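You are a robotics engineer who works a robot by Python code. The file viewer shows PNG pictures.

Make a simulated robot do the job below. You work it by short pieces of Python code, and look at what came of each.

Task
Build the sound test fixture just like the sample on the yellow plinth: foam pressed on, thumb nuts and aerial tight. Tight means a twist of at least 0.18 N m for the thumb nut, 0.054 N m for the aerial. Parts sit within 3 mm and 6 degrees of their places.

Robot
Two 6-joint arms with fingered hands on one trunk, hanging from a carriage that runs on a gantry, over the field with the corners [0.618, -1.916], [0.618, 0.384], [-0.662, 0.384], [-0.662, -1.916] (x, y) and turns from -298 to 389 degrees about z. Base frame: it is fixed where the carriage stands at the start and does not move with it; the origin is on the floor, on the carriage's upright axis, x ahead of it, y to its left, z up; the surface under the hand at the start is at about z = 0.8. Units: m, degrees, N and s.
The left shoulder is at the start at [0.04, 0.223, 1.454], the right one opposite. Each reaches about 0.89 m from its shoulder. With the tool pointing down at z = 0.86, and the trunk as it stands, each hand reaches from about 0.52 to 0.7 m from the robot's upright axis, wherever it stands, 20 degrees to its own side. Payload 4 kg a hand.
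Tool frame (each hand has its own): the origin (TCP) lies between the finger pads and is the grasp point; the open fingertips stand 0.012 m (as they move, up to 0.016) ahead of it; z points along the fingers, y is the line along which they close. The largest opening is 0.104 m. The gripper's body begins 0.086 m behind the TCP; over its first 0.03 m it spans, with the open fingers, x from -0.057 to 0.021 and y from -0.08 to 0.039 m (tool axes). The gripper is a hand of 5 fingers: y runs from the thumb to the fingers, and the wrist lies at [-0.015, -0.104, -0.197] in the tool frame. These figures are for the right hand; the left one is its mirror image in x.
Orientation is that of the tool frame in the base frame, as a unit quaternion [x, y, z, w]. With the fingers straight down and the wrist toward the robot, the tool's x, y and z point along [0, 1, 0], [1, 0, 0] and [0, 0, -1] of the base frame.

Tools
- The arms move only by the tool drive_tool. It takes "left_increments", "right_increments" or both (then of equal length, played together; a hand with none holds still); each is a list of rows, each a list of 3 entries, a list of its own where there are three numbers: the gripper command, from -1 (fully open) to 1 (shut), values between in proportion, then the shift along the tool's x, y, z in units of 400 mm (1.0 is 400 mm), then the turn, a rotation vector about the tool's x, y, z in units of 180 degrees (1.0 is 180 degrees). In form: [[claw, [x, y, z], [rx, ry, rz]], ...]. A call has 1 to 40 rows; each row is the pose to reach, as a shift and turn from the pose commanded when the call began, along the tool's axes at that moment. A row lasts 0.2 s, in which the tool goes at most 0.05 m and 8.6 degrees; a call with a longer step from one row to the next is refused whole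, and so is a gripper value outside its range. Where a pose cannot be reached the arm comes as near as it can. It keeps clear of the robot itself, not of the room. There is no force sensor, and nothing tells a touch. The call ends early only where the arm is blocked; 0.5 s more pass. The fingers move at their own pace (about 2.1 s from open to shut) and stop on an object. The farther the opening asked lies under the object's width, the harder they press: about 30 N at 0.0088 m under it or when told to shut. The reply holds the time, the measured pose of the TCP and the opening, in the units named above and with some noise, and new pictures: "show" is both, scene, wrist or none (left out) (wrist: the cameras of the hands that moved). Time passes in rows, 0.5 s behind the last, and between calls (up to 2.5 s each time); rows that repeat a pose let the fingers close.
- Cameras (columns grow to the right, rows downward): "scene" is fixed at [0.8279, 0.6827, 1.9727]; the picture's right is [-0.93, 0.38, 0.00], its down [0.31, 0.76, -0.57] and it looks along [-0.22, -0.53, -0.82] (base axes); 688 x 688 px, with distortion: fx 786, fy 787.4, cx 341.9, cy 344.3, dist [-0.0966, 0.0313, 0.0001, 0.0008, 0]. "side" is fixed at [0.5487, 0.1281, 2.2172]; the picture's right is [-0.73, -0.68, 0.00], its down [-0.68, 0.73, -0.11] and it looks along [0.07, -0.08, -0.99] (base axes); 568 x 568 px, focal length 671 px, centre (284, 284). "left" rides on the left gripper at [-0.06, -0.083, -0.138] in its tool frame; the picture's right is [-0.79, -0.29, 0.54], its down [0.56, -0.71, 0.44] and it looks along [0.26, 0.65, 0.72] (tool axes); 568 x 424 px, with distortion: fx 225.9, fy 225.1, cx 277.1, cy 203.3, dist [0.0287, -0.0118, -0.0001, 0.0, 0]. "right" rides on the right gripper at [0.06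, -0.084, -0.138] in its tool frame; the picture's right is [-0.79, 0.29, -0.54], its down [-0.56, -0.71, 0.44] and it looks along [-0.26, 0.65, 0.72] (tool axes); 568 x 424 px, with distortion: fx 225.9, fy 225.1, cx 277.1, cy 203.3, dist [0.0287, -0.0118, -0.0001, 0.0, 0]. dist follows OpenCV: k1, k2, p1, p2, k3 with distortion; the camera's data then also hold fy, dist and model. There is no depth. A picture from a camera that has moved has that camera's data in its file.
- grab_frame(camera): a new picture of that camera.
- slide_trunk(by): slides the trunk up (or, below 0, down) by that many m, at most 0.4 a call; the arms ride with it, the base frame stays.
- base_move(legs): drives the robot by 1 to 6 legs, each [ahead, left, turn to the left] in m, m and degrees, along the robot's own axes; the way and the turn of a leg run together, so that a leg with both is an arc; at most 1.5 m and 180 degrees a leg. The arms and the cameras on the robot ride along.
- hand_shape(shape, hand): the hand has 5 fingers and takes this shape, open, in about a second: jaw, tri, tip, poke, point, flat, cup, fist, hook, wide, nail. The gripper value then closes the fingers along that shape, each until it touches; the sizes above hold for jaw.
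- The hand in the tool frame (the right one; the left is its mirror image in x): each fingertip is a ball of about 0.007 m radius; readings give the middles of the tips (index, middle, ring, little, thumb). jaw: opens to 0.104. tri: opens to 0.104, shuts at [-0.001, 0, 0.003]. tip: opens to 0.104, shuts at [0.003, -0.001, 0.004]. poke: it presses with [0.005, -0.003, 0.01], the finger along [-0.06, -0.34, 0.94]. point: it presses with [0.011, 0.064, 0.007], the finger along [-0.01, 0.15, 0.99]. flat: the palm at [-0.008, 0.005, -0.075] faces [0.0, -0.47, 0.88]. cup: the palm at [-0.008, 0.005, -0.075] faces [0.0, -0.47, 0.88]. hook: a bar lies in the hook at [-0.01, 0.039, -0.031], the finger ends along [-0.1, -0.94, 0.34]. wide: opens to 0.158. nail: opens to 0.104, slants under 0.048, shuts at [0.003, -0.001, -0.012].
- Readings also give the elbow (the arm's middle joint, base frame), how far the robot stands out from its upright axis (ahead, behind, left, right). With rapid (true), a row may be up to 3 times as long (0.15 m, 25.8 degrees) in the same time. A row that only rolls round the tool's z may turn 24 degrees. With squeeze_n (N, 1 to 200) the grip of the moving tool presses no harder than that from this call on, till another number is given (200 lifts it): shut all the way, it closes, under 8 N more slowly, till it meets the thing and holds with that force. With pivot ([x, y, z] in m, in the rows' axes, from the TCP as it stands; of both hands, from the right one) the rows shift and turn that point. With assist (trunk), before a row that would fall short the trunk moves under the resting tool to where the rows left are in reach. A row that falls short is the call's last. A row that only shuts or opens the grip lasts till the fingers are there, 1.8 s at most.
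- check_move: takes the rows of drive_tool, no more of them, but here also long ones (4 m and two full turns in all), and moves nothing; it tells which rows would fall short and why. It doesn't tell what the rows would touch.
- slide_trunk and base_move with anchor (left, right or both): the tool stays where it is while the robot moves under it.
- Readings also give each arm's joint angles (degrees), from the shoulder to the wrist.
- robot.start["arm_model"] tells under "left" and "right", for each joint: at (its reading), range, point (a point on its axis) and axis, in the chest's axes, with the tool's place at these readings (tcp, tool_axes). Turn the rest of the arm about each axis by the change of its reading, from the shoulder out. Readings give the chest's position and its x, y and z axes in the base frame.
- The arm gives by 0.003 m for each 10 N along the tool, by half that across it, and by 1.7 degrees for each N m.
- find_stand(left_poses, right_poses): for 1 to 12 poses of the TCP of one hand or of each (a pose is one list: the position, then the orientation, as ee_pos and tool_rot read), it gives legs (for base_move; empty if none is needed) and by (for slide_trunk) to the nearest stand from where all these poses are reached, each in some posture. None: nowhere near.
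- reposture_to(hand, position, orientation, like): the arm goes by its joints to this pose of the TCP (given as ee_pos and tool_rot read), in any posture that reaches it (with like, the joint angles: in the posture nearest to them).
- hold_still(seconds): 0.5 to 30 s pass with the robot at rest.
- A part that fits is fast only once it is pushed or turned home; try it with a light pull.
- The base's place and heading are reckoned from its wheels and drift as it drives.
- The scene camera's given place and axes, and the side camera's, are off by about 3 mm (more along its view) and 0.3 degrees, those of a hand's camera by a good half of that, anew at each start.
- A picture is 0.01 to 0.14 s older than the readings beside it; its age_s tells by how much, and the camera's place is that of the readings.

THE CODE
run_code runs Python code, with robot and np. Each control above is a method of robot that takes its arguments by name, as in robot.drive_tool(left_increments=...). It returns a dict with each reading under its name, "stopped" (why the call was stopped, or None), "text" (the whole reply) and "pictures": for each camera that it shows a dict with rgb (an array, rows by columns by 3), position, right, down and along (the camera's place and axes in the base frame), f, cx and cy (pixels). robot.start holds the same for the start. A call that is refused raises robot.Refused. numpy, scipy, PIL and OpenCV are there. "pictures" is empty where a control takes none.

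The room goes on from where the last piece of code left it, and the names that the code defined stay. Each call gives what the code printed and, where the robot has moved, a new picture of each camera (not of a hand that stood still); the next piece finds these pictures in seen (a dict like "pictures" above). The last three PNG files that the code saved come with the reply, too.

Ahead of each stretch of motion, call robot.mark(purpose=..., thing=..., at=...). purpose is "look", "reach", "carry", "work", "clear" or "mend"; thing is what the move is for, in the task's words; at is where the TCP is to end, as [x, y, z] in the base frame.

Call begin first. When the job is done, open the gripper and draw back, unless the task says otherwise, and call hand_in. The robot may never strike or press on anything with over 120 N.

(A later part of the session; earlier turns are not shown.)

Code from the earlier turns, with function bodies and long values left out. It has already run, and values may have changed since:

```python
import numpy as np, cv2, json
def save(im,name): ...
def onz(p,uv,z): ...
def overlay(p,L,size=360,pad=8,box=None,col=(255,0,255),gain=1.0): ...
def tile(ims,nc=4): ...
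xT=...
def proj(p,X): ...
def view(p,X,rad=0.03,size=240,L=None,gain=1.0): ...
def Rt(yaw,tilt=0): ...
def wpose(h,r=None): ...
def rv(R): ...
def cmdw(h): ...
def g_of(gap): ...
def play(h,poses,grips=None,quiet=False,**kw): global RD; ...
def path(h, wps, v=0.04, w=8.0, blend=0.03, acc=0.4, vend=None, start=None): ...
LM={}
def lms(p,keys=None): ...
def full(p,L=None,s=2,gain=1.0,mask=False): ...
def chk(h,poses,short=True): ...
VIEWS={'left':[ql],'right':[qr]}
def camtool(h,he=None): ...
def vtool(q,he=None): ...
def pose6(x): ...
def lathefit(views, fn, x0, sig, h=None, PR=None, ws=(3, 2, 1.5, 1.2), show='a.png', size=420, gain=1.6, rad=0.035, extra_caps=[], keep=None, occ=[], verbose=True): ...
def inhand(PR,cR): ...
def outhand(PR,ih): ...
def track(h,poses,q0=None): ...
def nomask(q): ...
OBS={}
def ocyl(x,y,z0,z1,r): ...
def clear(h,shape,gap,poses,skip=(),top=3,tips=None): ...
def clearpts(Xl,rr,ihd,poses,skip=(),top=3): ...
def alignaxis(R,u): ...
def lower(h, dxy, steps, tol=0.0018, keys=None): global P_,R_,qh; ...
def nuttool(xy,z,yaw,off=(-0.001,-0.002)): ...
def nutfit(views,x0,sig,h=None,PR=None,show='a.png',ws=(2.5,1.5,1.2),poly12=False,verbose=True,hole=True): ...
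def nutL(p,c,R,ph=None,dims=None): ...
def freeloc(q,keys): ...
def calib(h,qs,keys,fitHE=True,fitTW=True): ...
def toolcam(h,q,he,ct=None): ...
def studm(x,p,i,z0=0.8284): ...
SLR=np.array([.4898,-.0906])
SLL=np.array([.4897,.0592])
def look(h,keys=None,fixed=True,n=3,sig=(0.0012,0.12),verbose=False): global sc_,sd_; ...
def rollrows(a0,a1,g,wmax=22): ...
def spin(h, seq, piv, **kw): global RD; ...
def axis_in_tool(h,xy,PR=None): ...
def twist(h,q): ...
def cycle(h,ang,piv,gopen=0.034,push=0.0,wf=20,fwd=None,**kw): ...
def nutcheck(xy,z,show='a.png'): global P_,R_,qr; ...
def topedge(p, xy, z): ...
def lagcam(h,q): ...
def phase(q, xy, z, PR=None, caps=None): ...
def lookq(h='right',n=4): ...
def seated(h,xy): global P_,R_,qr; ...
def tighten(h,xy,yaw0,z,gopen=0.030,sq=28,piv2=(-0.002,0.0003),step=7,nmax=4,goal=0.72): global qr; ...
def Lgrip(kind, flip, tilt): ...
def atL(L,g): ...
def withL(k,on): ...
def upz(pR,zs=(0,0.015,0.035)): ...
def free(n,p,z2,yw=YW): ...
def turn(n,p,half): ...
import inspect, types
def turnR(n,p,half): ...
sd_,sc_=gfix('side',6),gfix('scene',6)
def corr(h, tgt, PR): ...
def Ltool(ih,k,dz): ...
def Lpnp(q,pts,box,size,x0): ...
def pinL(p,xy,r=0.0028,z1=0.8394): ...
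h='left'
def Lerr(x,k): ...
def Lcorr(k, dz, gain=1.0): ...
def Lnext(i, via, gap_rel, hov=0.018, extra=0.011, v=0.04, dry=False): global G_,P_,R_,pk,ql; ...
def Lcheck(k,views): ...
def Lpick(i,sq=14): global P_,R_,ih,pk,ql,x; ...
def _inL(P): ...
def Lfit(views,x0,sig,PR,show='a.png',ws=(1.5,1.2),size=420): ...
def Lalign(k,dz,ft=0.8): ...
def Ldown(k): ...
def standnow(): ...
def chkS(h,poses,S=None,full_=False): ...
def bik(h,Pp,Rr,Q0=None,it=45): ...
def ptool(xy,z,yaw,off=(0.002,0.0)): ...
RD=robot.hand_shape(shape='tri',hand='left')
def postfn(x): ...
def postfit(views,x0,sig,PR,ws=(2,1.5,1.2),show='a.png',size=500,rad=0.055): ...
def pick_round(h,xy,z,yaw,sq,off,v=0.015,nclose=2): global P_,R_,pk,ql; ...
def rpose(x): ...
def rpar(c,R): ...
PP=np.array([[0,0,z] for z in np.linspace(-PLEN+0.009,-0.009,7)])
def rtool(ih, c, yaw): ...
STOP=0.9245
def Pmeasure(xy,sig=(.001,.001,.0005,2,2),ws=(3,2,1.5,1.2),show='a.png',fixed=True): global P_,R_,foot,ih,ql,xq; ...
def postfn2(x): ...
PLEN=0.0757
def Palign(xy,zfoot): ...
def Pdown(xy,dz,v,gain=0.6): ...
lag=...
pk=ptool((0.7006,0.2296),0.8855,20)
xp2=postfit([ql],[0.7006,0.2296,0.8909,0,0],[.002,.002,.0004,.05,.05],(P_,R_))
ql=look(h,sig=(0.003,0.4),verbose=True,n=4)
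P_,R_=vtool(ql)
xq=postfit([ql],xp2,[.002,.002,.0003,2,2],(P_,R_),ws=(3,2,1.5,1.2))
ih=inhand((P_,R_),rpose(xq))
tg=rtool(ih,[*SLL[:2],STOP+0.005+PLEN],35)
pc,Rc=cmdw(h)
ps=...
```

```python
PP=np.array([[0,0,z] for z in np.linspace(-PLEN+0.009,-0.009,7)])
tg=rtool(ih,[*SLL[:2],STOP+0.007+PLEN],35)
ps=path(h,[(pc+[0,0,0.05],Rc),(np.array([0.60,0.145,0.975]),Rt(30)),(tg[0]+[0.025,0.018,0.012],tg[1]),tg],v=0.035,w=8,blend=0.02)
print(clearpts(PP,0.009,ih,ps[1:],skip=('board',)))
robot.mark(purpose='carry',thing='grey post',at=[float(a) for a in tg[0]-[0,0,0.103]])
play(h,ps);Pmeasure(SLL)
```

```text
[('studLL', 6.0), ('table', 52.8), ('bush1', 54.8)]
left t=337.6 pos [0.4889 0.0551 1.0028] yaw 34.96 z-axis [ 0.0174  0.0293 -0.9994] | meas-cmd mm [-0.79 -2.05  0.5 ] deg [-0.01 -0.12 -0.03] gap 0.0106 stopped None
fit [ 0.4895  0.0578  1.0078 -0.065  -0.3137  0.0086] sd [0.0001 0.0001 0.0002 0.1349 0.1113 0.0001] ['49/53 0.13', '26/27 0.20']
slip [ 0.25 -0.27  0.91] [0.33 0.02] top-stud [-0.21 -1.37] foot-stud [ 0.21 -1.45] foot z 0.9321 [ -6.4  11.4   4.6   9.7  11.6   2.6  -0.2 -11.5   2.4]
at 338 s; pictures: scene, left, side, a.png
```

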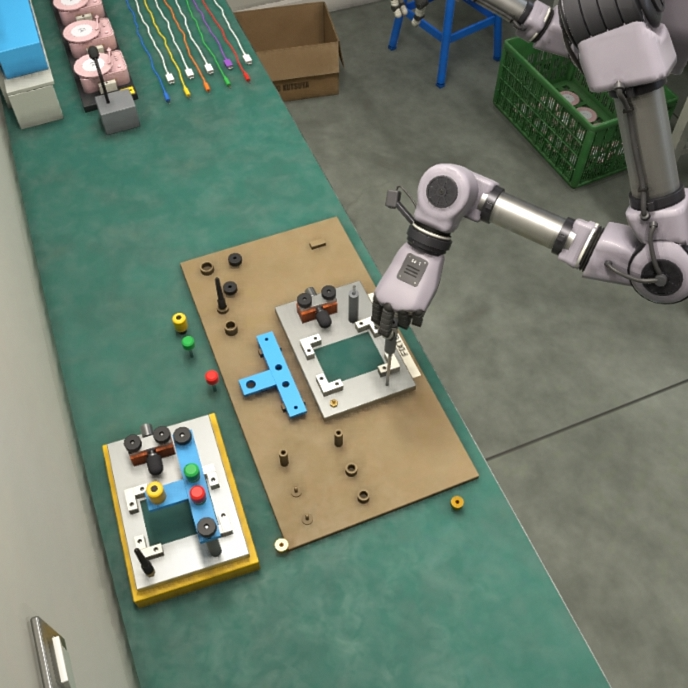

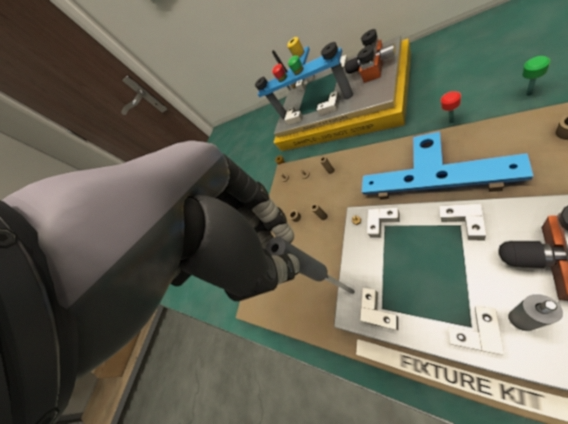

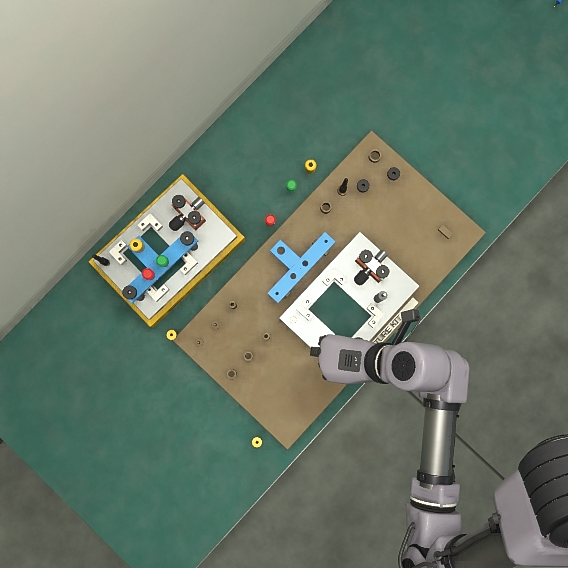

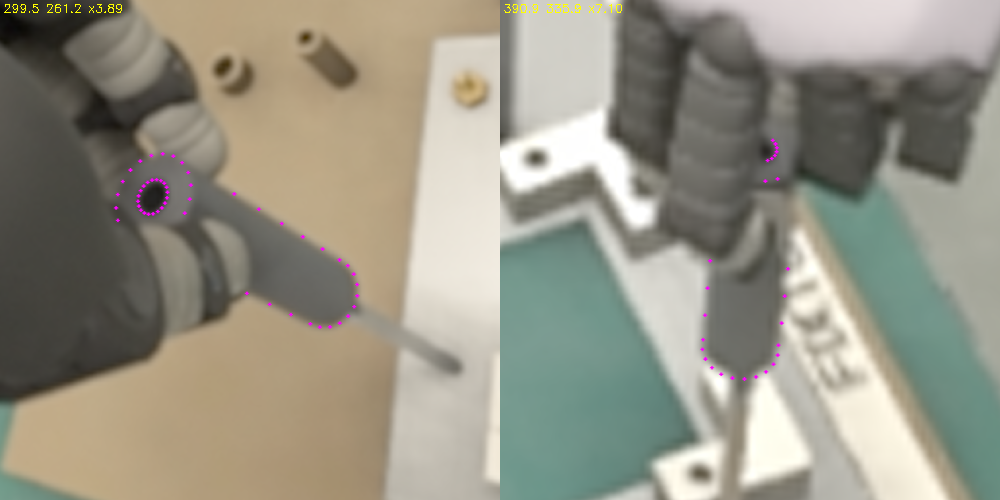

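```python
Pdown(SLL,0.005,0.003,gain=0.5)
if np.linalg.norm(foot[:2]-SLL[:2])<0.0013:
    lag=Pdown(SLL,0.008,0.003)
    if lag<0.0015: lag=Pdown(SLL,0.045,0.010)
    if lag<0.002: lag=Pdown(SLL,foot[2]-0.8288,0.010)
```

```text
fit [ 0.4889  0.0584  1.003  -0.073  -0.4024  0.0086] sd [0.0001 0.0001 0.0002 0.1358 0.1109 0.0001] ['51/55 0.16', '26/26 0.20']
slip [-0.13 -0.21  0.32] [ 0.08 -0.09] top-stud [-0.76 -0.78] foot-stud [-0.23 -0.87] foot z 0.9273 [ -6.4  11.4   4.6   9.7  11.6   2.6  -0.2 -11.5   2.4]
lag 0.2 mm
fit [ 0.4888  0.0587  0.995   0.2366 -0.4602  0.0087] sd [0.0001 0.0002 0.0002 0.1409 0.1127 0.0001] ['50/54 0.14', '23/25 0.17']
slip [-0.26 -0.04  0.05] [ 0.29 -0.1 ] top-stud [-0.94 -0.51] foot-stud [-0.33 -0.2 ] foot z 0.9193 [ -6.4  11.4   4.6   9.6  11.1   3.   -0.2 -11.5   2.4]
lag 0.0 mm
fit [ 0.4897  0.0599  0.9485 -0.3602 -0.4565  0.0087] sd [0.0001 0.0002 0.0002 0.1491 0.1254 0.0001] ['49/54 0.16', '21/24 0.18']
slip [ 0.02  0.1  -0.14] [-0.55  0.08] top-stud [-0.03  0.75] foot-stud [0.58 0.27] foot z 0.8728 [ -6.4  11.4   4.6   9.6  11.1   3.   -0.2 -11.5   2.4]
lag -1.5 mm
fit [0.4903 0.0587 0.9057 0.3129 0.0804 0.0087] sd [0.0002 0.0002 0.0002 0.207  0.1441 0.0001] ['40/54 0.11', '21/23 0.09']
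slip [ 0.14 -0.26 -0.2 ] [0.64 0.47] top-stud [ 0.65 -0.52] foot-stud [ 0.54 -0.11] foot z 0.8300 [ -6.4  11.4   4.6   9.6  11.1   3.   -0.2 -11.5   2.4]
lag 1.2 mm
at 344 s; pictures: scene, left, side, a.png
```

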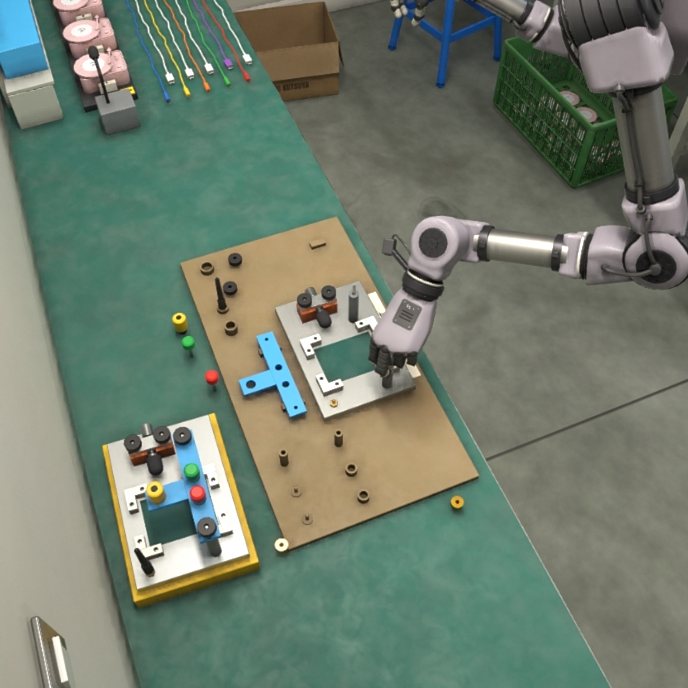

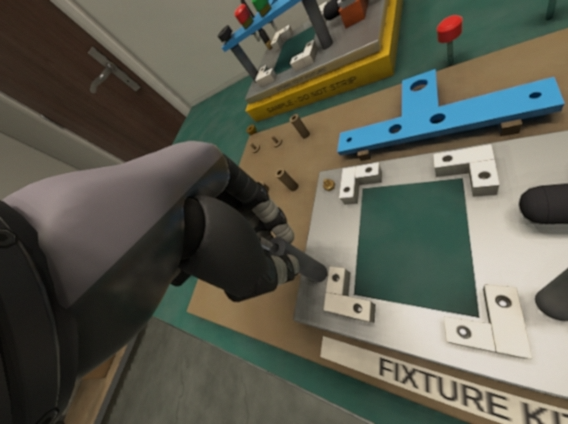

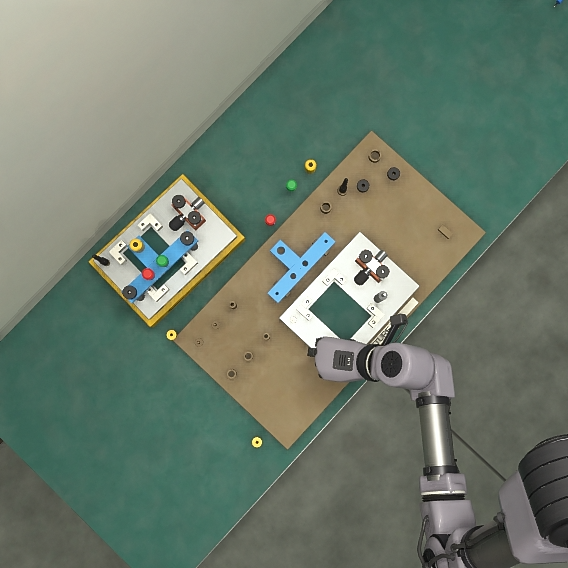

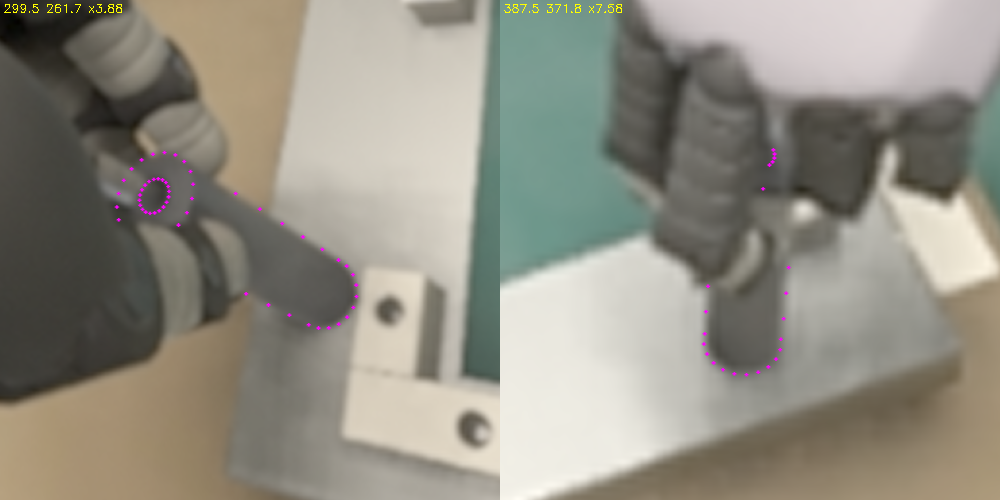

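```python
def goodviews(X,hs=('left',),n=6,dmax=0.45):
    out=[]
    for h_ in hs:
        for i,v in enumerate(VIEWS[h_]):
            d=(np.array(X)-v['position'])@v['along']
            if d<0.03: continue
            u=proj(v,np.array(X,float))[0]
            if not(14<u[0]<554 and 14<u[1]<410): continue
            if v.get('mask') is not None and v['mask'][int(u[1])-5:int(u[1])+6,int(u[0])-5:int(u[0])+6].any(): continue
            if d<dmax and all(np.linalg.norm(v['position']-w[2]['position'])>0.012 for w in out): out.append((d,(h_,i),v))
    out.sort(key=lambda a:a[0]);return out[:n]
ims=[]
for X in([0.7525,0.257,0.815],[0.4727,0.2945,0.815]):
    g_=goodviews(X,n=6);print([(round(a,3),b) for a,b,c in g_])
    vs=[c for a,b,c in g_][:5]+[sc_]
    ims+=[view(v,X,0.025,200,gain=1.5) for v in vs]+[np.zeros((200,200,3),np.uint8)]*(6-len(vs))
save(tile(ims,6),'a.png')
```

```text
[(np.float64(0.199), ('left', 12)), (np.float64(0.21), ('left', 11)), (np.float64(0.221), ('left', 25)), (np.float64(0.234), ('left', 24)), (np.float64(0.276), ('left', 40)), (np.float64(0.352), ('left', 0))]
[(np.float64(0.105), ('left', 18)), (np.float64(0.116), ('left', 17)), (np.float64(0.145), ('left', 12)), (np.float64(0.157), ('left', 11)), (np.float64(0.233), ('left', 0)), (np.float64(0.319), ('left', 31))]
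at 344 s; pictures: a.png
```

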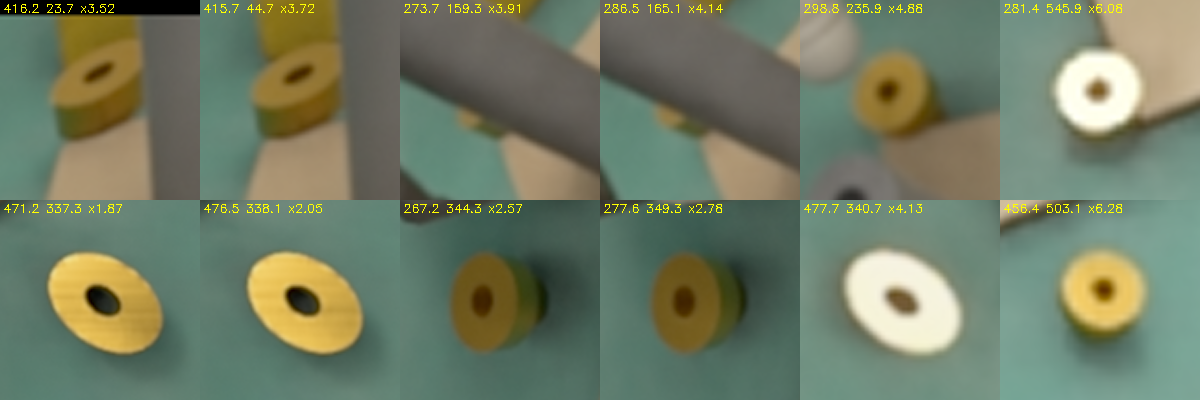

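```python
def bushfn2(x):  # x,y,ztop,rf,hf,rs,H,rh
    c=np.array(x[:3]);return c,np.eye(3),[(-x[4],0,x[3],x[3]),(-x[6],-x[4],x[5],x[5])],[(0,x[3]),(0,x[7]),(-x[4],x[3]),(-x[6],x[5])]
g_=goodviews([0.4727,0.2945,0.815],n=12,dmax=0.45);print([(round(a,3),b) for a,b,c in g_])
vs=[c for a,b,c in g_ if b[1] not in (0,)][:8]+[sc_]
xb2=lathefit(vs,bushfn2,[0.4727,0.2945,0.8218,0.0105,0.0075,0.006,0.0213,0.003],[.002,.002,.001,.0005,.002,.001,.001,.0005],ws=(2,1.5,1.2),size=300,rad=0.022,gain=1.8)
vs=[VIEWS['left'][40],sc_,sd_]
xb1=lathefit(vs,lambda x:bushfn2(np.r_[x,xb2[3:]]),[0.7525,0.257,0.822],[.002,.002,.0007],ws=(2,1.5,1.2),size=300,rad=0.022,gain=1.8,show='b.png',keep=lambda P,i:P[:,2]>0.813)
```

```text
[(np.float64(0.105), ('left', 18)), (np.float64(0.116), ('left', 17)), (np.float64(0.145), ('left', 12)), (np.float64(0.157), ('left', 11)), (np.float64(0.233), ('left', 0)), (np.float64(0.319), ('left', 31)), (np.float64(0.363), ('left', 30)), (np.float64(0.365), ('left', 28))]
code8:34: RuntimeWarning: invalid value encountered in cast
  ok&=~p['mask'][np.clip(uv[:,1].round().astype(int),0,H-1),np.clip(uv[:,0].round().astype(int),0,W-1)]
Traceback (most recent call last):
  File "code147", line 6, in <module>
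    xb2=lathefit(vs,bushfn2,[0.4727,0.2945,0.8218,0.0105,0.0075,0.006,0.0213,0.003],[.002,.002,.001,.0005,.002,.001,.001,.0005],ws=(2,1.5,1.2),size=300,rad=0.022,gain=1.8)
  File "code33", line 28, in lathefit
    x=efit(views,md,x0,sig,ws=ws,verbose=verbose)
  File "code8", line 53, in efit
    s=least_squares(r,(x-x0)/sc_,diff_step=None,method='lm',max_nfev=400);x=x0+s.x*sc_
ValueError: Residuals are not finite in the initial point.
at 344 s; pictures: none, as the robot has not moved
```

```python
vs=[VIEWS['left'][i] for i in(17,12,11,31,28)]+[sc_]
fin=lambda P,i:np.isfinite(P).all(1)
xb2=lathefit(vs[1:],bushfn2,[0.4727,0.2945,0.8218,0.0105,0.0075,0.006,0.0213,0.003],[.002,.002,.001,.0005,.002,.001,.001,.0005],ws=(2,1.5,1.2),size=300,rad=0.022,gain=1.8,keep=fin)
vs=[VIEWS['left'][40],sc_,sd_]
xb1=lathefit(vs,lambda x:bushfn2(np.r_[x,xb2[3:]]),[0.7525,0.257,0.822],[.002,.002,.0007],ws=(2,1.5,1.2),size=300,rad=0.022,gain=1.8,show='b.png',keep=lambda P,i:np.isfinite(P).all(1)&(P[:,2]>0.813))
```

```text
fit [0.4727 0.2946 0.8219 0.0098 0.0097 0.0058 0.0209 0.0029] sd [0.     0.0001 0.0001 0.     0.0003 0.0001 0.0002 0.0001] ['63/73 0.30', '65/72 0.18', '78/81 0.32', '71/86 0.27', '67/72 0.13']
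fit [0.7526 0.2569 0.8217] sd [0.0001 0.0001 0.0001] ['51/52 0.12', '52/52 0.16', '52/52 0.15']
at 344 s; pictures: a.png, b.png
```

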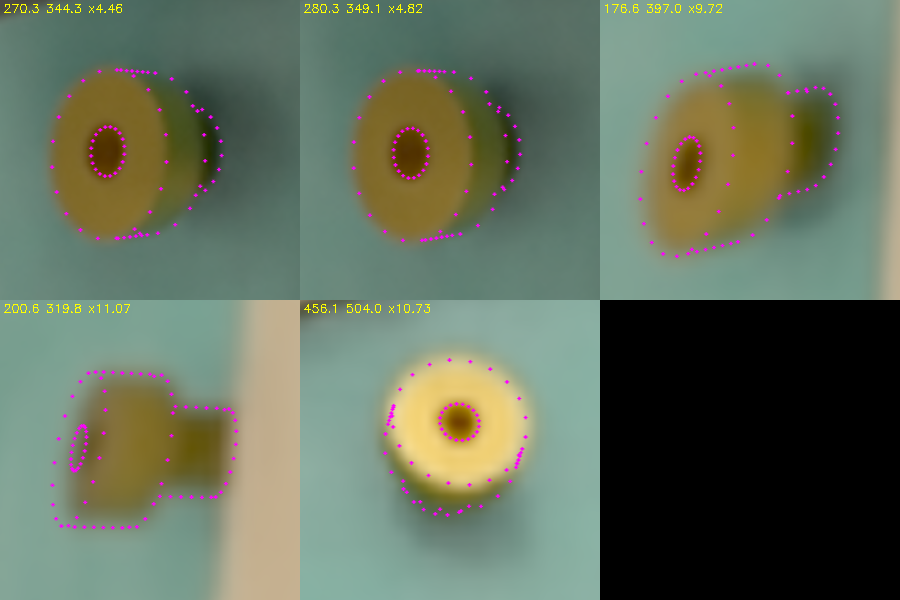

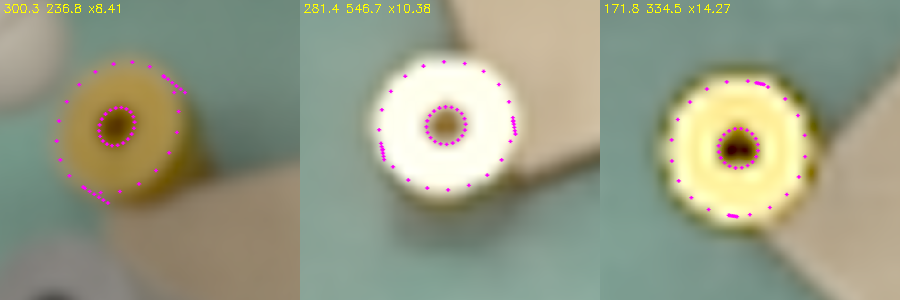

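```python
OBS['postL']=ocyl(*SLL[:2],0.8284,0.9044,0.009);LM.pop('studLL')
BD=np.array([0.0099,0.0098,0.0058,0.021,0.003])
def bushfn(x):
    c,R=rpose(x);_,_,pr,rm=bushfn2(np.r_[0,0,0,BD+[x[5],0,0,0,0]]);return c,R,pr,rm
def bushfit(views,x0,sig,PR,ws=(2,1.5,1.2),show='a.png',size=500,keep=fin):
    return lathefit([nomask(v) for v in views],bushfn,[*x0[:5],0.0],list(sig)+[0.0002],h='left',PR=PR,ws=ws,show=show,size=size,rad=0.028,keep=keep)
pc,Rc=cmdw(h)
for yw in (50,60,70,80):
    pk=ptool(xb2[:2],0.822,yw)
    ps=path(h,[(pc+[0,0,0.055],Rc),(np.array([0.50,0.17,0.93]),Rt(0.5*(yw+35)+5)),(pk[0]+[0,-0.01,0.05],pk[1]),(pk[0]+[0,0,0.018],pk[1])],v=0.04,w=8,blend=0.016)
    print(yw,len(ps),clear(h,'tri',0.032,ps,skip=('postL','bush2'),top=3),track(h,ps+[pk])[1].min(),chk(h,ps+[pk])[:130])
```

```text
50 10 [('studLL', 12.2, 'idx0'), ('board', 19.5, 'th0'), ('table', 28.5, 'idx0')] 6.712765897574819 every row is in reach
left fingertips at the last pose, as now bent (base frame): [[0.485, 0.297, 0.817], [0.473, 0.307, 0.818], [
60 10 [('studLL', 12.2, 'idx0'), ('board', 18.7, 'th0'), ('table', 28.5, 'idx0')] 9.558424192161247 every row is in reach
left fingertips at the last pose, as now bent (base frame): [[0.485, 0.299, 0.817], [0.471, 0.307, 0.818], [
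70 10 [('studLL', 12.2, 'idx0'), ('board', 18.3, 'th0'), ('table', 28.5, 'idx0')] 12.42754198321854 every row is in reach
left fingertips at the last pose, as now bent (base frame): [[0.483, 0.301, 0.817], [0.468, 0.307, 0.818], [
80 11 [('studLL', 12.2, 'idx0'), ('board', 18.1, 'th0'), ('table', 28.5, 'idx0')] 15.237306255153243 every row is in reach
left fingertips at the last pose, as now bent (base frame): [[0.482, 0.303, 0.817], [0.466, 0.306, 0.818], [
at 344 s; pictures: scene, side
```

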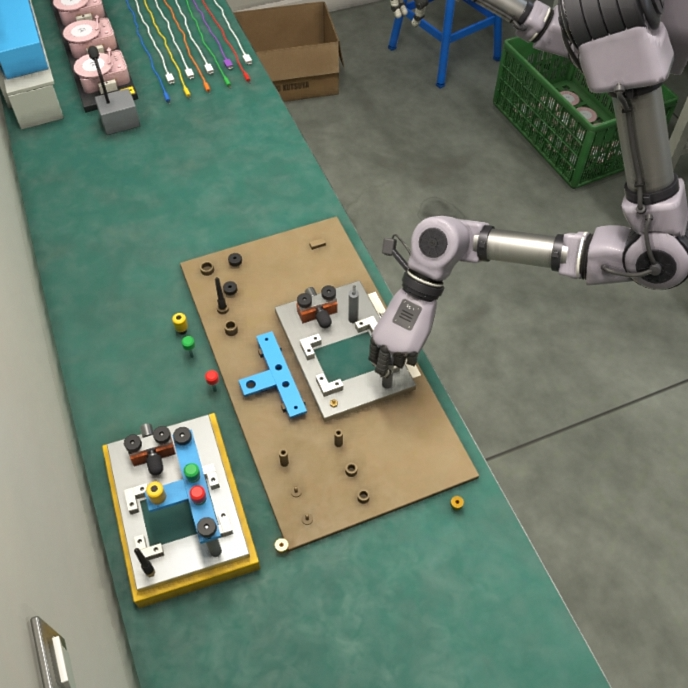

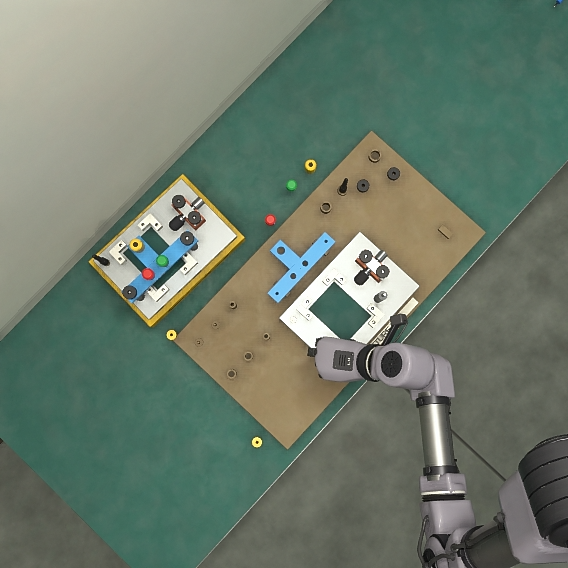

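```python
yw=60;pk=ptool(xb2[:2],0.8215,yw)
ps=path(h,[(pc+[0,0,0.058],Rc),(np.array([0.50,0.17,0.935]),Rt(0.5*(yw+35)+5)),(pk[0]+[0,-0.01,0.05],pk[1]),(pk[0]+[0,0,0.018],pk[1])],v=0.04,w=8,blend=0.016)
robot.mark(purpose='clear',thing='grey post',at=[float(z) for z in pc+[0,0,0.058]])
play(h,[(pc,Rc)],[g_of(0.031)],quiet=True);print('released',RD['left_finger_gap'])
robot.mark(purpose='reach',thing='brass bush',at=[float(z) for z in pk[0]])
play(h,ps)
ql=look(h,sig=(0.003,0.4),verbose=True,n=4);P_,R_=vtool(ql);print(P_-cmdw(h)[0])
xb=bushfit([ql],[*xb2[:3],0,0],[.002,.002,.0004,.05,.05],(P_,R_),show='b.png')
assert np.linalg.norm(xb[:2]-xb2[:2])<0.002
pick_round(h,xb[:2],xb[2]-0.0004,yw,12,(0.002,0.0));OBS.pop('bush2')
ql=look(h,sig=(0.003,0.4),verbose=True,n=4);P_,R_=vtool(ql);print(P_-pk[0],RD['left_fingertips'])
xq=bushfit([ql],xb,[.002,.002,.0004,3,3],(P_,R_),ws=(3,2,1.5,1.2));print(xq-xb);ih=inhand((P_,R_),rpose(xq));print(ih[0])
```

```text
released 0.0311
left t=347.6 pos [0.4744 0.2918 0.8371] yaw 60.02 z-axis [ 0.0004 -0.0063 -1.    ] | meas-cmd mm [ 0.05 -1.76 -2.43] deg [-0.36 -0.02  0.03] gap 0.0312 stopped None
loc dpos mm [1.77 0.51 1.25] deg [0.343 0.411 0.03 ] n 85 med 0.13
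[ 0.0001 -0.0011  0.0005]
fit [0.4726 0.295  0.8218 0.0023 0.0015 0.    ] sd [0.0001 0.0003 0.0004 0.0499 0.05   0.0001] ['53/58 0.16']
left t=350.0 pos [0.4745 0.2947 0.8206] yaw 60.02 z-axis [ 0.0028 -0.0049 -1.    ] | meas-cmd mm [ 0.27 -0.36 -0.38] deg [-0.38  0.05 -0.01] gap 0.0123 stopped None
loc dpos mm [ 2.2  -0.75  1.04] deg [ 0.256  0.102 -0.148] n 71 med 0.15
[ 0.0008  0.0007 -0.0004] [[-0.0066, 0.0126, 0.0041], [0.0102, 0.0132, 0.003], [0.0262, -0.0078, -0.0589], [0.042, -0.0096, -0.0656], [0.0001, -0.0124, 0.0022]]
fit [ 0.472   0.2956  0.8218 -2.0049  4.6099 -0.    ] sd [0.0001 0.0004 0.0004 1.7083 0.7419 0.0002] ['15/44 0.21']
[-0.0006  0.0007  0.     -2.0071  4.6083 -0.0001]
[ 0.0032 -0.0007 -0.0008]
at 350 s; pictures: scene, left, side, b.png, a.png
```

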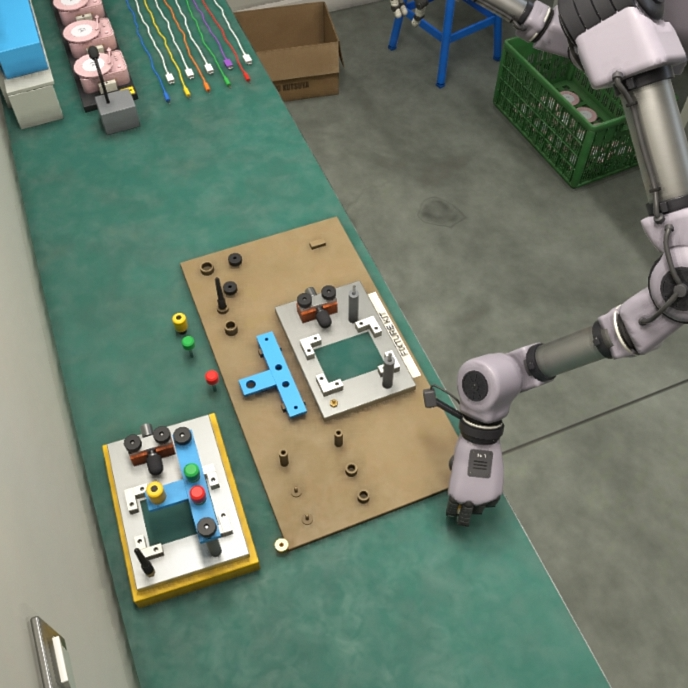

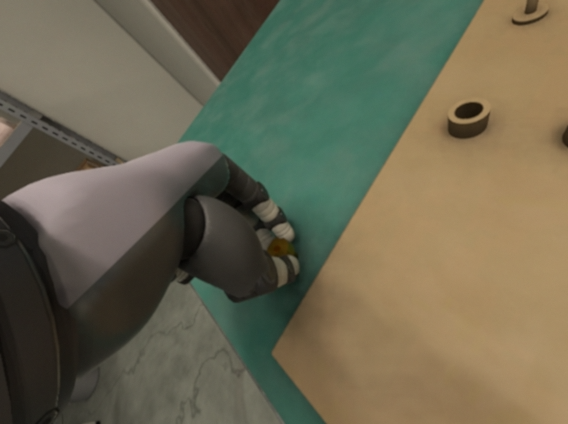

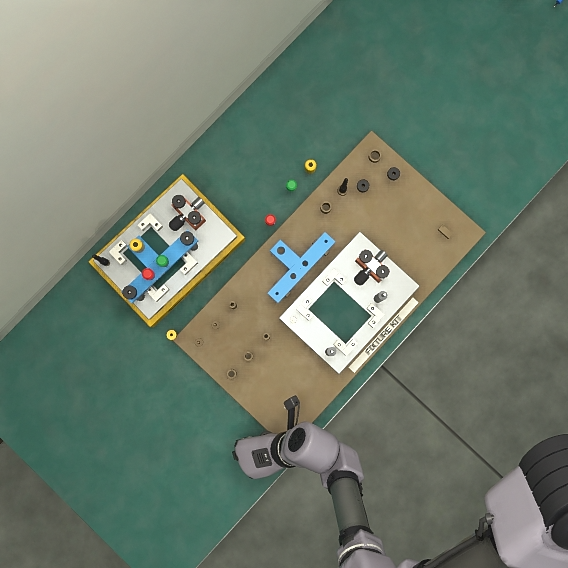

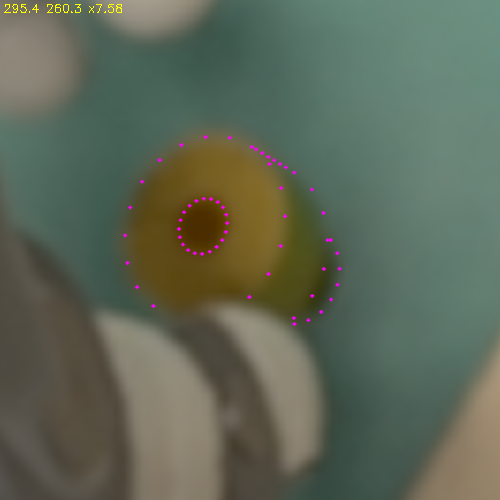

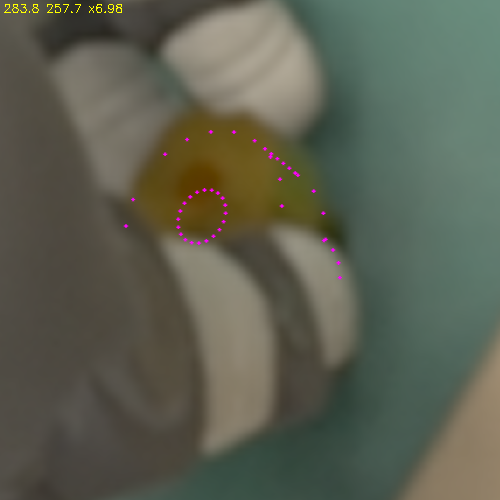

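```python
q2=look(h,sig=(0.001,0.15),verbose=True,n=10);P_,R_=vtool(q2);print(P_,wpose(h)[0],cmdw(h)[0])
for zt in (0.8218,0.824):
    c0=onz(q2,np.array([276.6,247.7]),zt);print('in tool',R_.T@(c0-P_),c0-xb[:3])
c0=onz(q2,np.array([276.6,247.7]),0.8218)
xq=bushfit([q2],[*c0,0,0],[.002,.002,.002,4,4],(P_,R_),ws=(2,1.5,1.2),size=700);print(xq-xb);ih=inhand((P_,R_),rpose(xq));print(ih[0])
im=overlay(q2,[],800,box=(280,252,32)).astype(float);save(np.clip((im-15)*2.0,0,255),'b.png')
```

```text
loc dpos mm [ 1.62 -0.25  1.05] deg [ 0.092 -0.049 -0.215] n 71 med 0.15
[0.475  0.2947 0.8207] [0.4745 0.2947 0.8206] [0.4743 0.2951 0.8209]
in tool [ 0.0019  0.003  -0.0011] [ 0.0023  0.0033 -0.    ]
in tool [ 0.0008  0.0017 -0.0033] [0.0025 0.0016 0.0022]
fit [ 0.4745  0.2978  0.8214 -1.8953 -0.3664 -0.    ] sd [0.0004 0.0013 0.0015 3.1819 2.5486 0.0002] ['15/38 0.44']
[ 0.0019  0.0028 -0.0004 -1.8976 -0.3679 -0.    ]
[ 0.002   0.0024 -0.0007]
at 350 s; pictures: a.png, b.png
```

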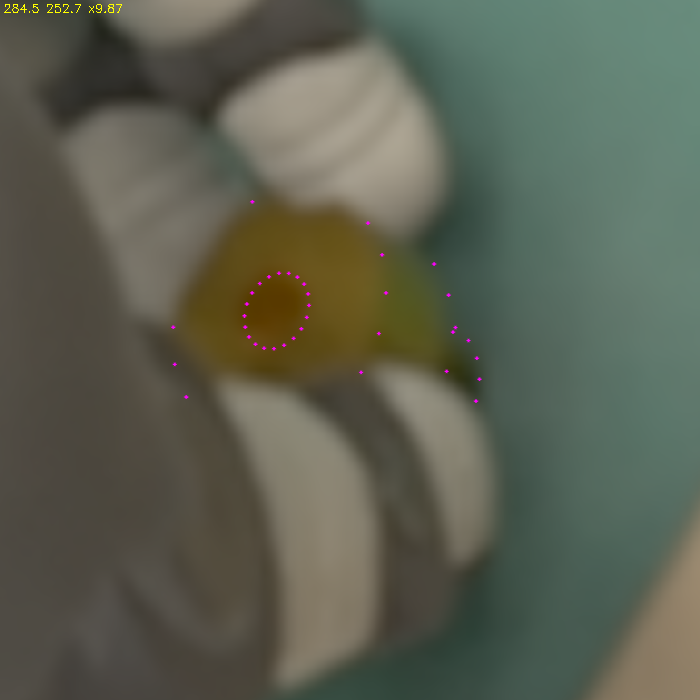

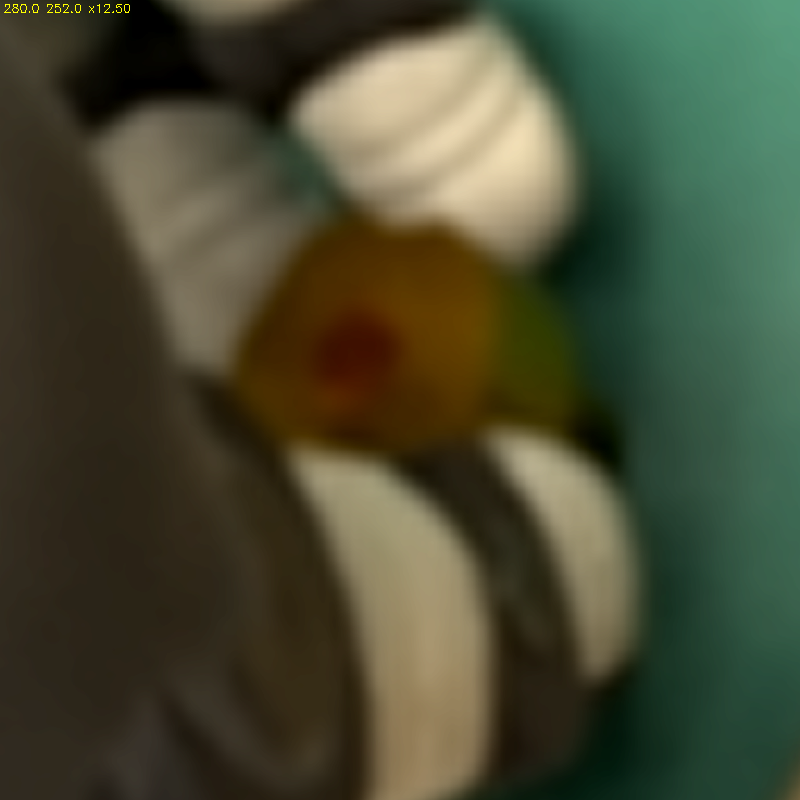

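```python
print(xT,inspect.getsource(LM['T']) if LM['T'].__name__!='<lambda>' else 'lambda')
LT_=LM['T'](ql);holes=[np.mean(a[0],0) for a in LT_[-5:]];print(np.array(holes),[np.linalg.norm(a[0]-np.mean(a[0],0),axis=1).mean().round(5) for a in LT_[-5:]])
HR,HG=holes[2],holes[3]
ih=(np.array([0.002,0.002,-0.001]),R_.T@np.eye(3))
tg=nuttool(HR[:2],HR[2]+0.021+0.006-0.001,10,ih[0][:2]);pc,Rc=cmdw(h)
ps=path(h,[(pc+[0,0,0.05],Rc),(np.array([0.58,0.16,0.90]),Rt(35)),(tg[0]+[-0.003,0.012,0.035],tg[1]),tg],v=0.04,w=8,blend=0.02)
BP=np.array([[0,0,-0.011]]);print(len(ps),clear(h,'tri',0.014,ps[1:]),clearpts(BP,0.011,ih,ps[1:]),track(h,ps)[1].min(),chk(h,ps)[:30])
robot.mark(purpose='carry',thing='brass bush',at=[float(a) for a in tg[0]-[0,0,0.016]])
play(h,ps)
def Bmeasure(tgt,sig=(.001,.001,.0007,2,2),ws=(2.5,1.5,1.2),show='a.png',fixed=True):
    global ql,P_,R_,xq,ih,foot
    ql=look('left',sig=(0.003,0.4),n=6);P_,R_=vtool(ql);x0=rpar(*outhand((P_,R_),ih))
    xq=bushfit([ql]+([sc_] if fixed else []),x0,sig,(P_,R_),ws=ws,show=show);c,Rm=rpose(xq);foot=c+Rm@[0,0,-0.021];ih=inhand((P_,R_),(c,Rm))
    print('slip',((xq[:3]-x0[:3])*1000).round(2),(xq[3:5]-x0[3:5]).round(2),'top-hole',((c[:2]-tgt[:2])*1000).round(2),'foot-hole',((foot-tgt)*1000).round(2),np.array(RD['left_fingertips'])[[0,1,4]].ravel()*1000)
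Bmeasure(HR,sig=(.0015,.0015,.001,3,3))
save(full(ql,lms(ql),s=2),'b.png')
```

```text
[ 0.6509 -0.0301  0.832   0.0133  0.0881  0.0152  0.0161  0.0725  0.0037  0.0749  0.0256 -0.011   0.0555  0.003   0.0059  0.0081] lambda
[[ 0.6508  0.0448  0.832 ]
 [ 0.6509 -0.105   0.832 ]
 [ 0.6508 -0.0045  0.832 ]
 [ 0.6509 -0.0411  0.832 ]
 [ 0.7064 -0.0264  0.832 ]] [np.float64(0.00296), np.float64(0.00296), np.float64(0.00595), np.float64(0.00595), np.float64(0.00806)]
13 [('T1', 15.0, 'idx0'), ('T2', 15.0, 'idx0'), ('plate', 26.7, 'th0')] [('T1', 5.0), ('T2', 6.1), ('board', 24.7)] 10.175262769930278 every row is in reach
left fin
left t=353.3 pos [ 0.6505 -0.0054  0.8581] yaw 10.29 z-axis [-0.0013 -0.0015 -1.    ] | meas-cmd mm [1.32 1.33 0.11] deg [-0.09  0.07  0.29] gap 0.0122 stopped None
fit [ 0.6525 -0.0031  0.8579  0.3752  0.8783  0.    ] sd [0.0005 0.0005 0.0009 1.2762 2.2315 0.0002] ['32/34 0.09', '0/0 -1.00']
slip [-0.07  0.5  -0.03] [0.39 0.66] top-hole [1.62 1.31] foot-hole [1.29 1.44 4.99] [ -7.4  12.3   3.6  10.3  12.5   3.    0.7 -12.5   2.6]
at 353 s; pictures: scene, left, side, a.png, b.png
```

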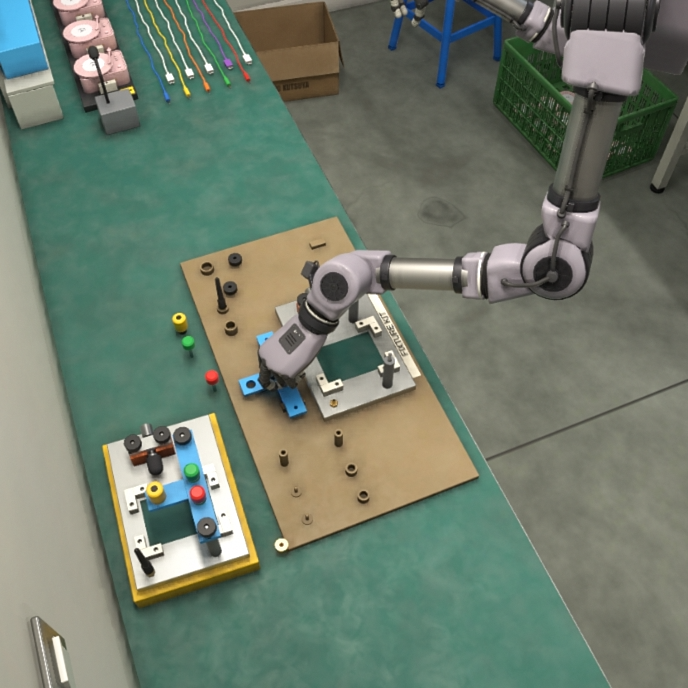

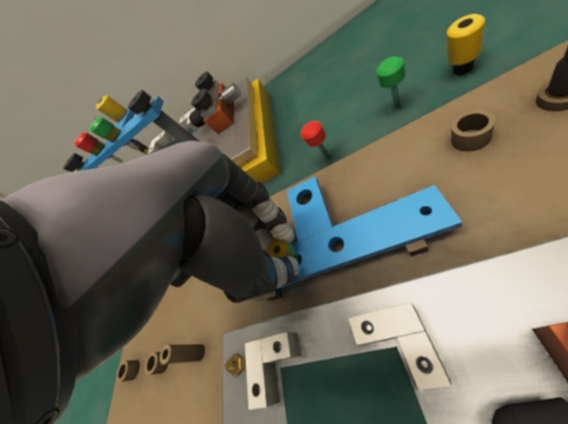

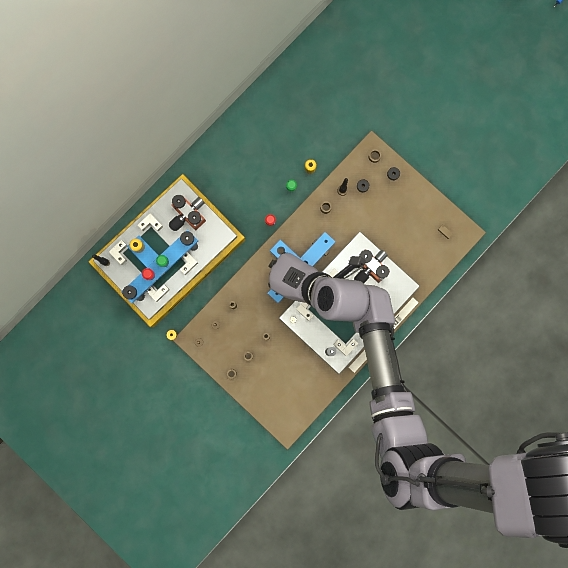

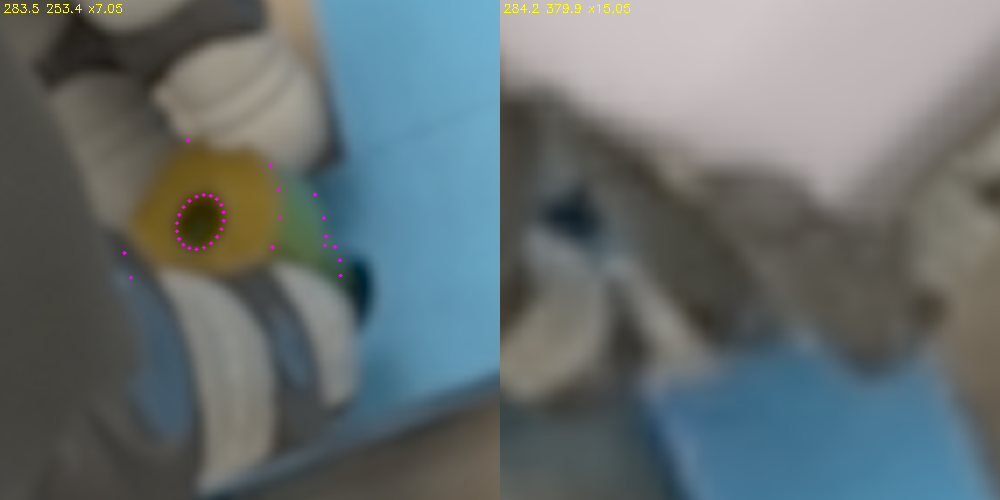

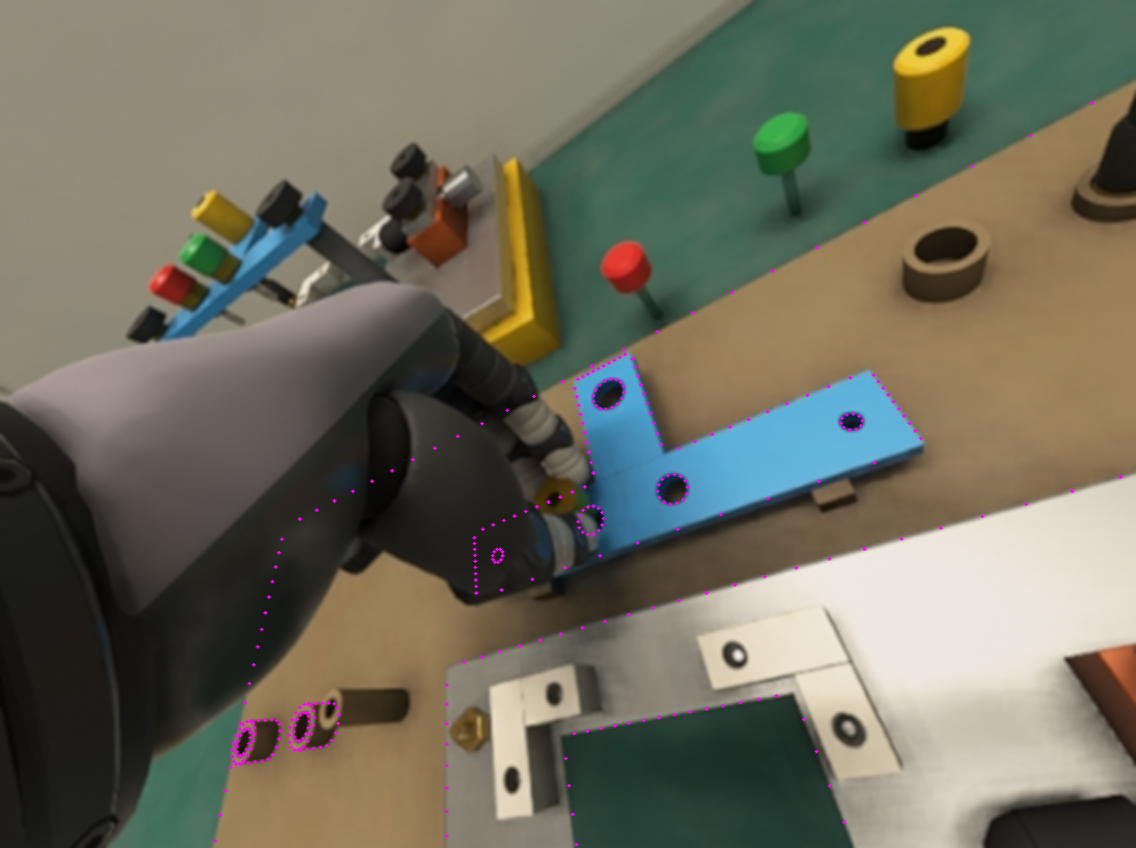

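```python
dat=[((0.4889,-0.0901,1.0091),(-1.52,0.02),[-6.3,9.8,9.3,10.8,0.1,-13.3]),((0.4915,-0.0908,1.0038),(-.16,.16),[-6.3,9.8,9.3,10.8,0.1,-13.3]),((0.4889,-0.0897,1.0015),(.13,-.43),[-6.3,9.1,9.7,10.7,0.1,-13.3]),
((0.4895,0.0578,1.0078),(-.07,-.31),[-6.4,11.4,9.7,11.6,-.2,-11.5]),((0.4889,0.0584,1.003),(-.07,-.4),[-6.4,11.4,9.7,11.6,-.2,-11.5]),((0.4888,0.0587,0.995),(.24,-.46),[-6.4,11.4,9.6,11.1,-.2,-11.5]),((0.4895,-0.0913,0.9044),(.37,-1.1),[-5.3,10.4,9.7,10.7,.3,-15])]
def tipcen(t,R,r=4.5):
    t=np.array(t,float).reshape(3,2);dx=(t[1,0]-t[0,0])/2
    return np.array([(t[0,0]+t[1,0])/2,0.5*((t[0,1]+t[1,1])/2-np.sqrt((R+r)**2-dx**2)+t[2,1]+R+r)])
TP=[vtool(v) for v in VIEWS['left'][25:]];o=[]
for c,r_,t in dat:
    P1,R1=min(TP,key=lambda a:np.linalg.norm(a[0]+[0,0,0.0055]-c)+3*abs(a[0][2]+0.0055-c[2]));c_,Rm=pose6([*c,0,*r_])
    e=R1.T@(c_+Rm@[0,0,-0.009]-P1)*1000;o.append(e[:2]-tipcen(t,9));print(e.round(2),tipcen(t,9).round(2))
TOFF=np.mean(o,0);print(TOFF,np.std(o,0))
print('bush',ih[0]*1000,tipcen(np.array(RD['left_fingertips'])[[0,1,4],:2]*1000,10)+TOFF,tipcen([-6.6,12.6,10.2,13.2,.1,-12.4],10)+TOFF)
```

```text
[ 2.32 -0.62  3.22] [ 1.5  -0.26]
[ 2.36 -0.6   3.24] [ 1.5  -0.26]
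[ 2.62 -0.77  3.15] [ 1.7  -0.39]
[1.22 1.15 3.24] [1.65 1.33]
[1.16 0.92 2.91] [1.65 1.33]
[1.29 0.81 2.87] [1.6  1.19]
[ 2.06 -1.44  2.78] [ 2.2  -1.09]
[ 0.1759 -0.342 ] [0.6064 0.0699]
bush [ 2.5057  2.0211 -0.9696] [1.6259 1.115 ] [1.9759 1.2485]
at 353 s; pictures: none, as the robot has not moved
```

```python
TIPS=[]
def slide_ray(h,ih,Rmm,zc,z0,sz,tips):
    # move the in-hand estimate along the camera's ray to agree with the fingertips
    cam=camtool(h)[0];c=ih[0];u=(c-cam)/(c-cam)[2];tc=(np.mean([tipcen(t,Rmm) for t in tips],0)+TOFF*[1 if h=='left' else -1,1])/1000
    m=c+ih[1][:,2]/ih[1][2,2]*(zc-c[2])
    a=np.array([u[0]/0.0006,u[1]/0.00035,1/sz]);b=np.array([(tc[0]-m[0])/0.0006,(tc[1]-m[1])/0.00035,(z0-c[2])/sz]);t=a@b/(a@a)
    return (c+u*t,ih[1]),t
def Bmeasure(tgt,sig=(.001,.001,.0003,1.5,1.5),ws=(2.5,1.5,1.2),show='a.png'):
    global ql,P_,R_,xq,ih,foot
    ql=look('left',sig=(0.003,0.4),n=6,fixed=False);P_,R_=vtool(ql);x0=rpar(*outhand((P_,R_),ih));z0=ih[0][2]
    xq=bushfit([ql],x0,sig,(P_,R_),ws=ws,show=show);ih=inhand((P_,R_),rpose(xq))
    TIPS.append(np.array(RD['left_fingertips'])[[0,1,4],:2].ravel()*1000)
    ih,t=slide_ray('left',ih,10,0.003,z0,0.0007,TIPS[-2:]);c,Rm=outhand((P_,R_),ih);foot=c+Rm@[0,0,-0.021];xq=rpar(c,Rm)
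    print('in hand',(ih[0]*1000).round(2),'slide %.2f'%(t*1000),'tilt',xq[3:].round(1),'top-hole',((c[:2]-tgt[:2])*1000).round(2),'foot-hole',((foot-tgt)*1000).round(2),TIPS[-1])
TIPS=[np.array([-6.6,12.6,10.2,13.2,.1,-12.4]),np.array(RD['left_fingertips'])[[0,1,4],:2].ravel()*1000]
ih,t=slide_ray(h,ih,10,0.003,-0.001,0.001,TIPS);c,Rm=outhand((P_,R_),ih);foot=c+Rm@[0,0,-0.021];print(ih[0],(foot-HR)*1000)
def Bdown(tgt,zfoot,v,gain=0.7,meas=None):
    e=foot-tgt;p,R=cmdw(h);d=np.r_[-e[:2]*gain,0];dz=e[2]-zfoot;z0=foot[2]
    s=(p+d+[0,0,-0.0004],R)
    play(h,[s]+path(h,[(p+d+[0,0,-dz],R)],v=v,start=s),quiet=True);(meas or Bmeasure)(tgt)
    print('lag %.1f mm'%((dz-(z0-foot[2]))*1000));return dz-(z0-foot[2])
Bdown(HR,0.002,0.003)
```

```text
[ 0.002   0.0014 -0.002 ] [0.7312 0.8447 6.0588]
fit [ 0.6501 -0.0049  0.8563 -1.1529  1.1324 -0.0001] sd [0.0002 0.0002 0.0003 1.2564 1.3761 0.0001] ['34/35 0.09']
in hand [ 1.89  1.08 -2.34] slide -0.32 tilt [-1.2  1.1] top-hole [-0.92 -0.6 ] foot-hole [-1.34 -1.02  3.65] [ -5.7  11.1  10.3  12.5   0.7 -12.5]
lag 1.6 mm
at 354 s; pictures: scene, side, a.png
```

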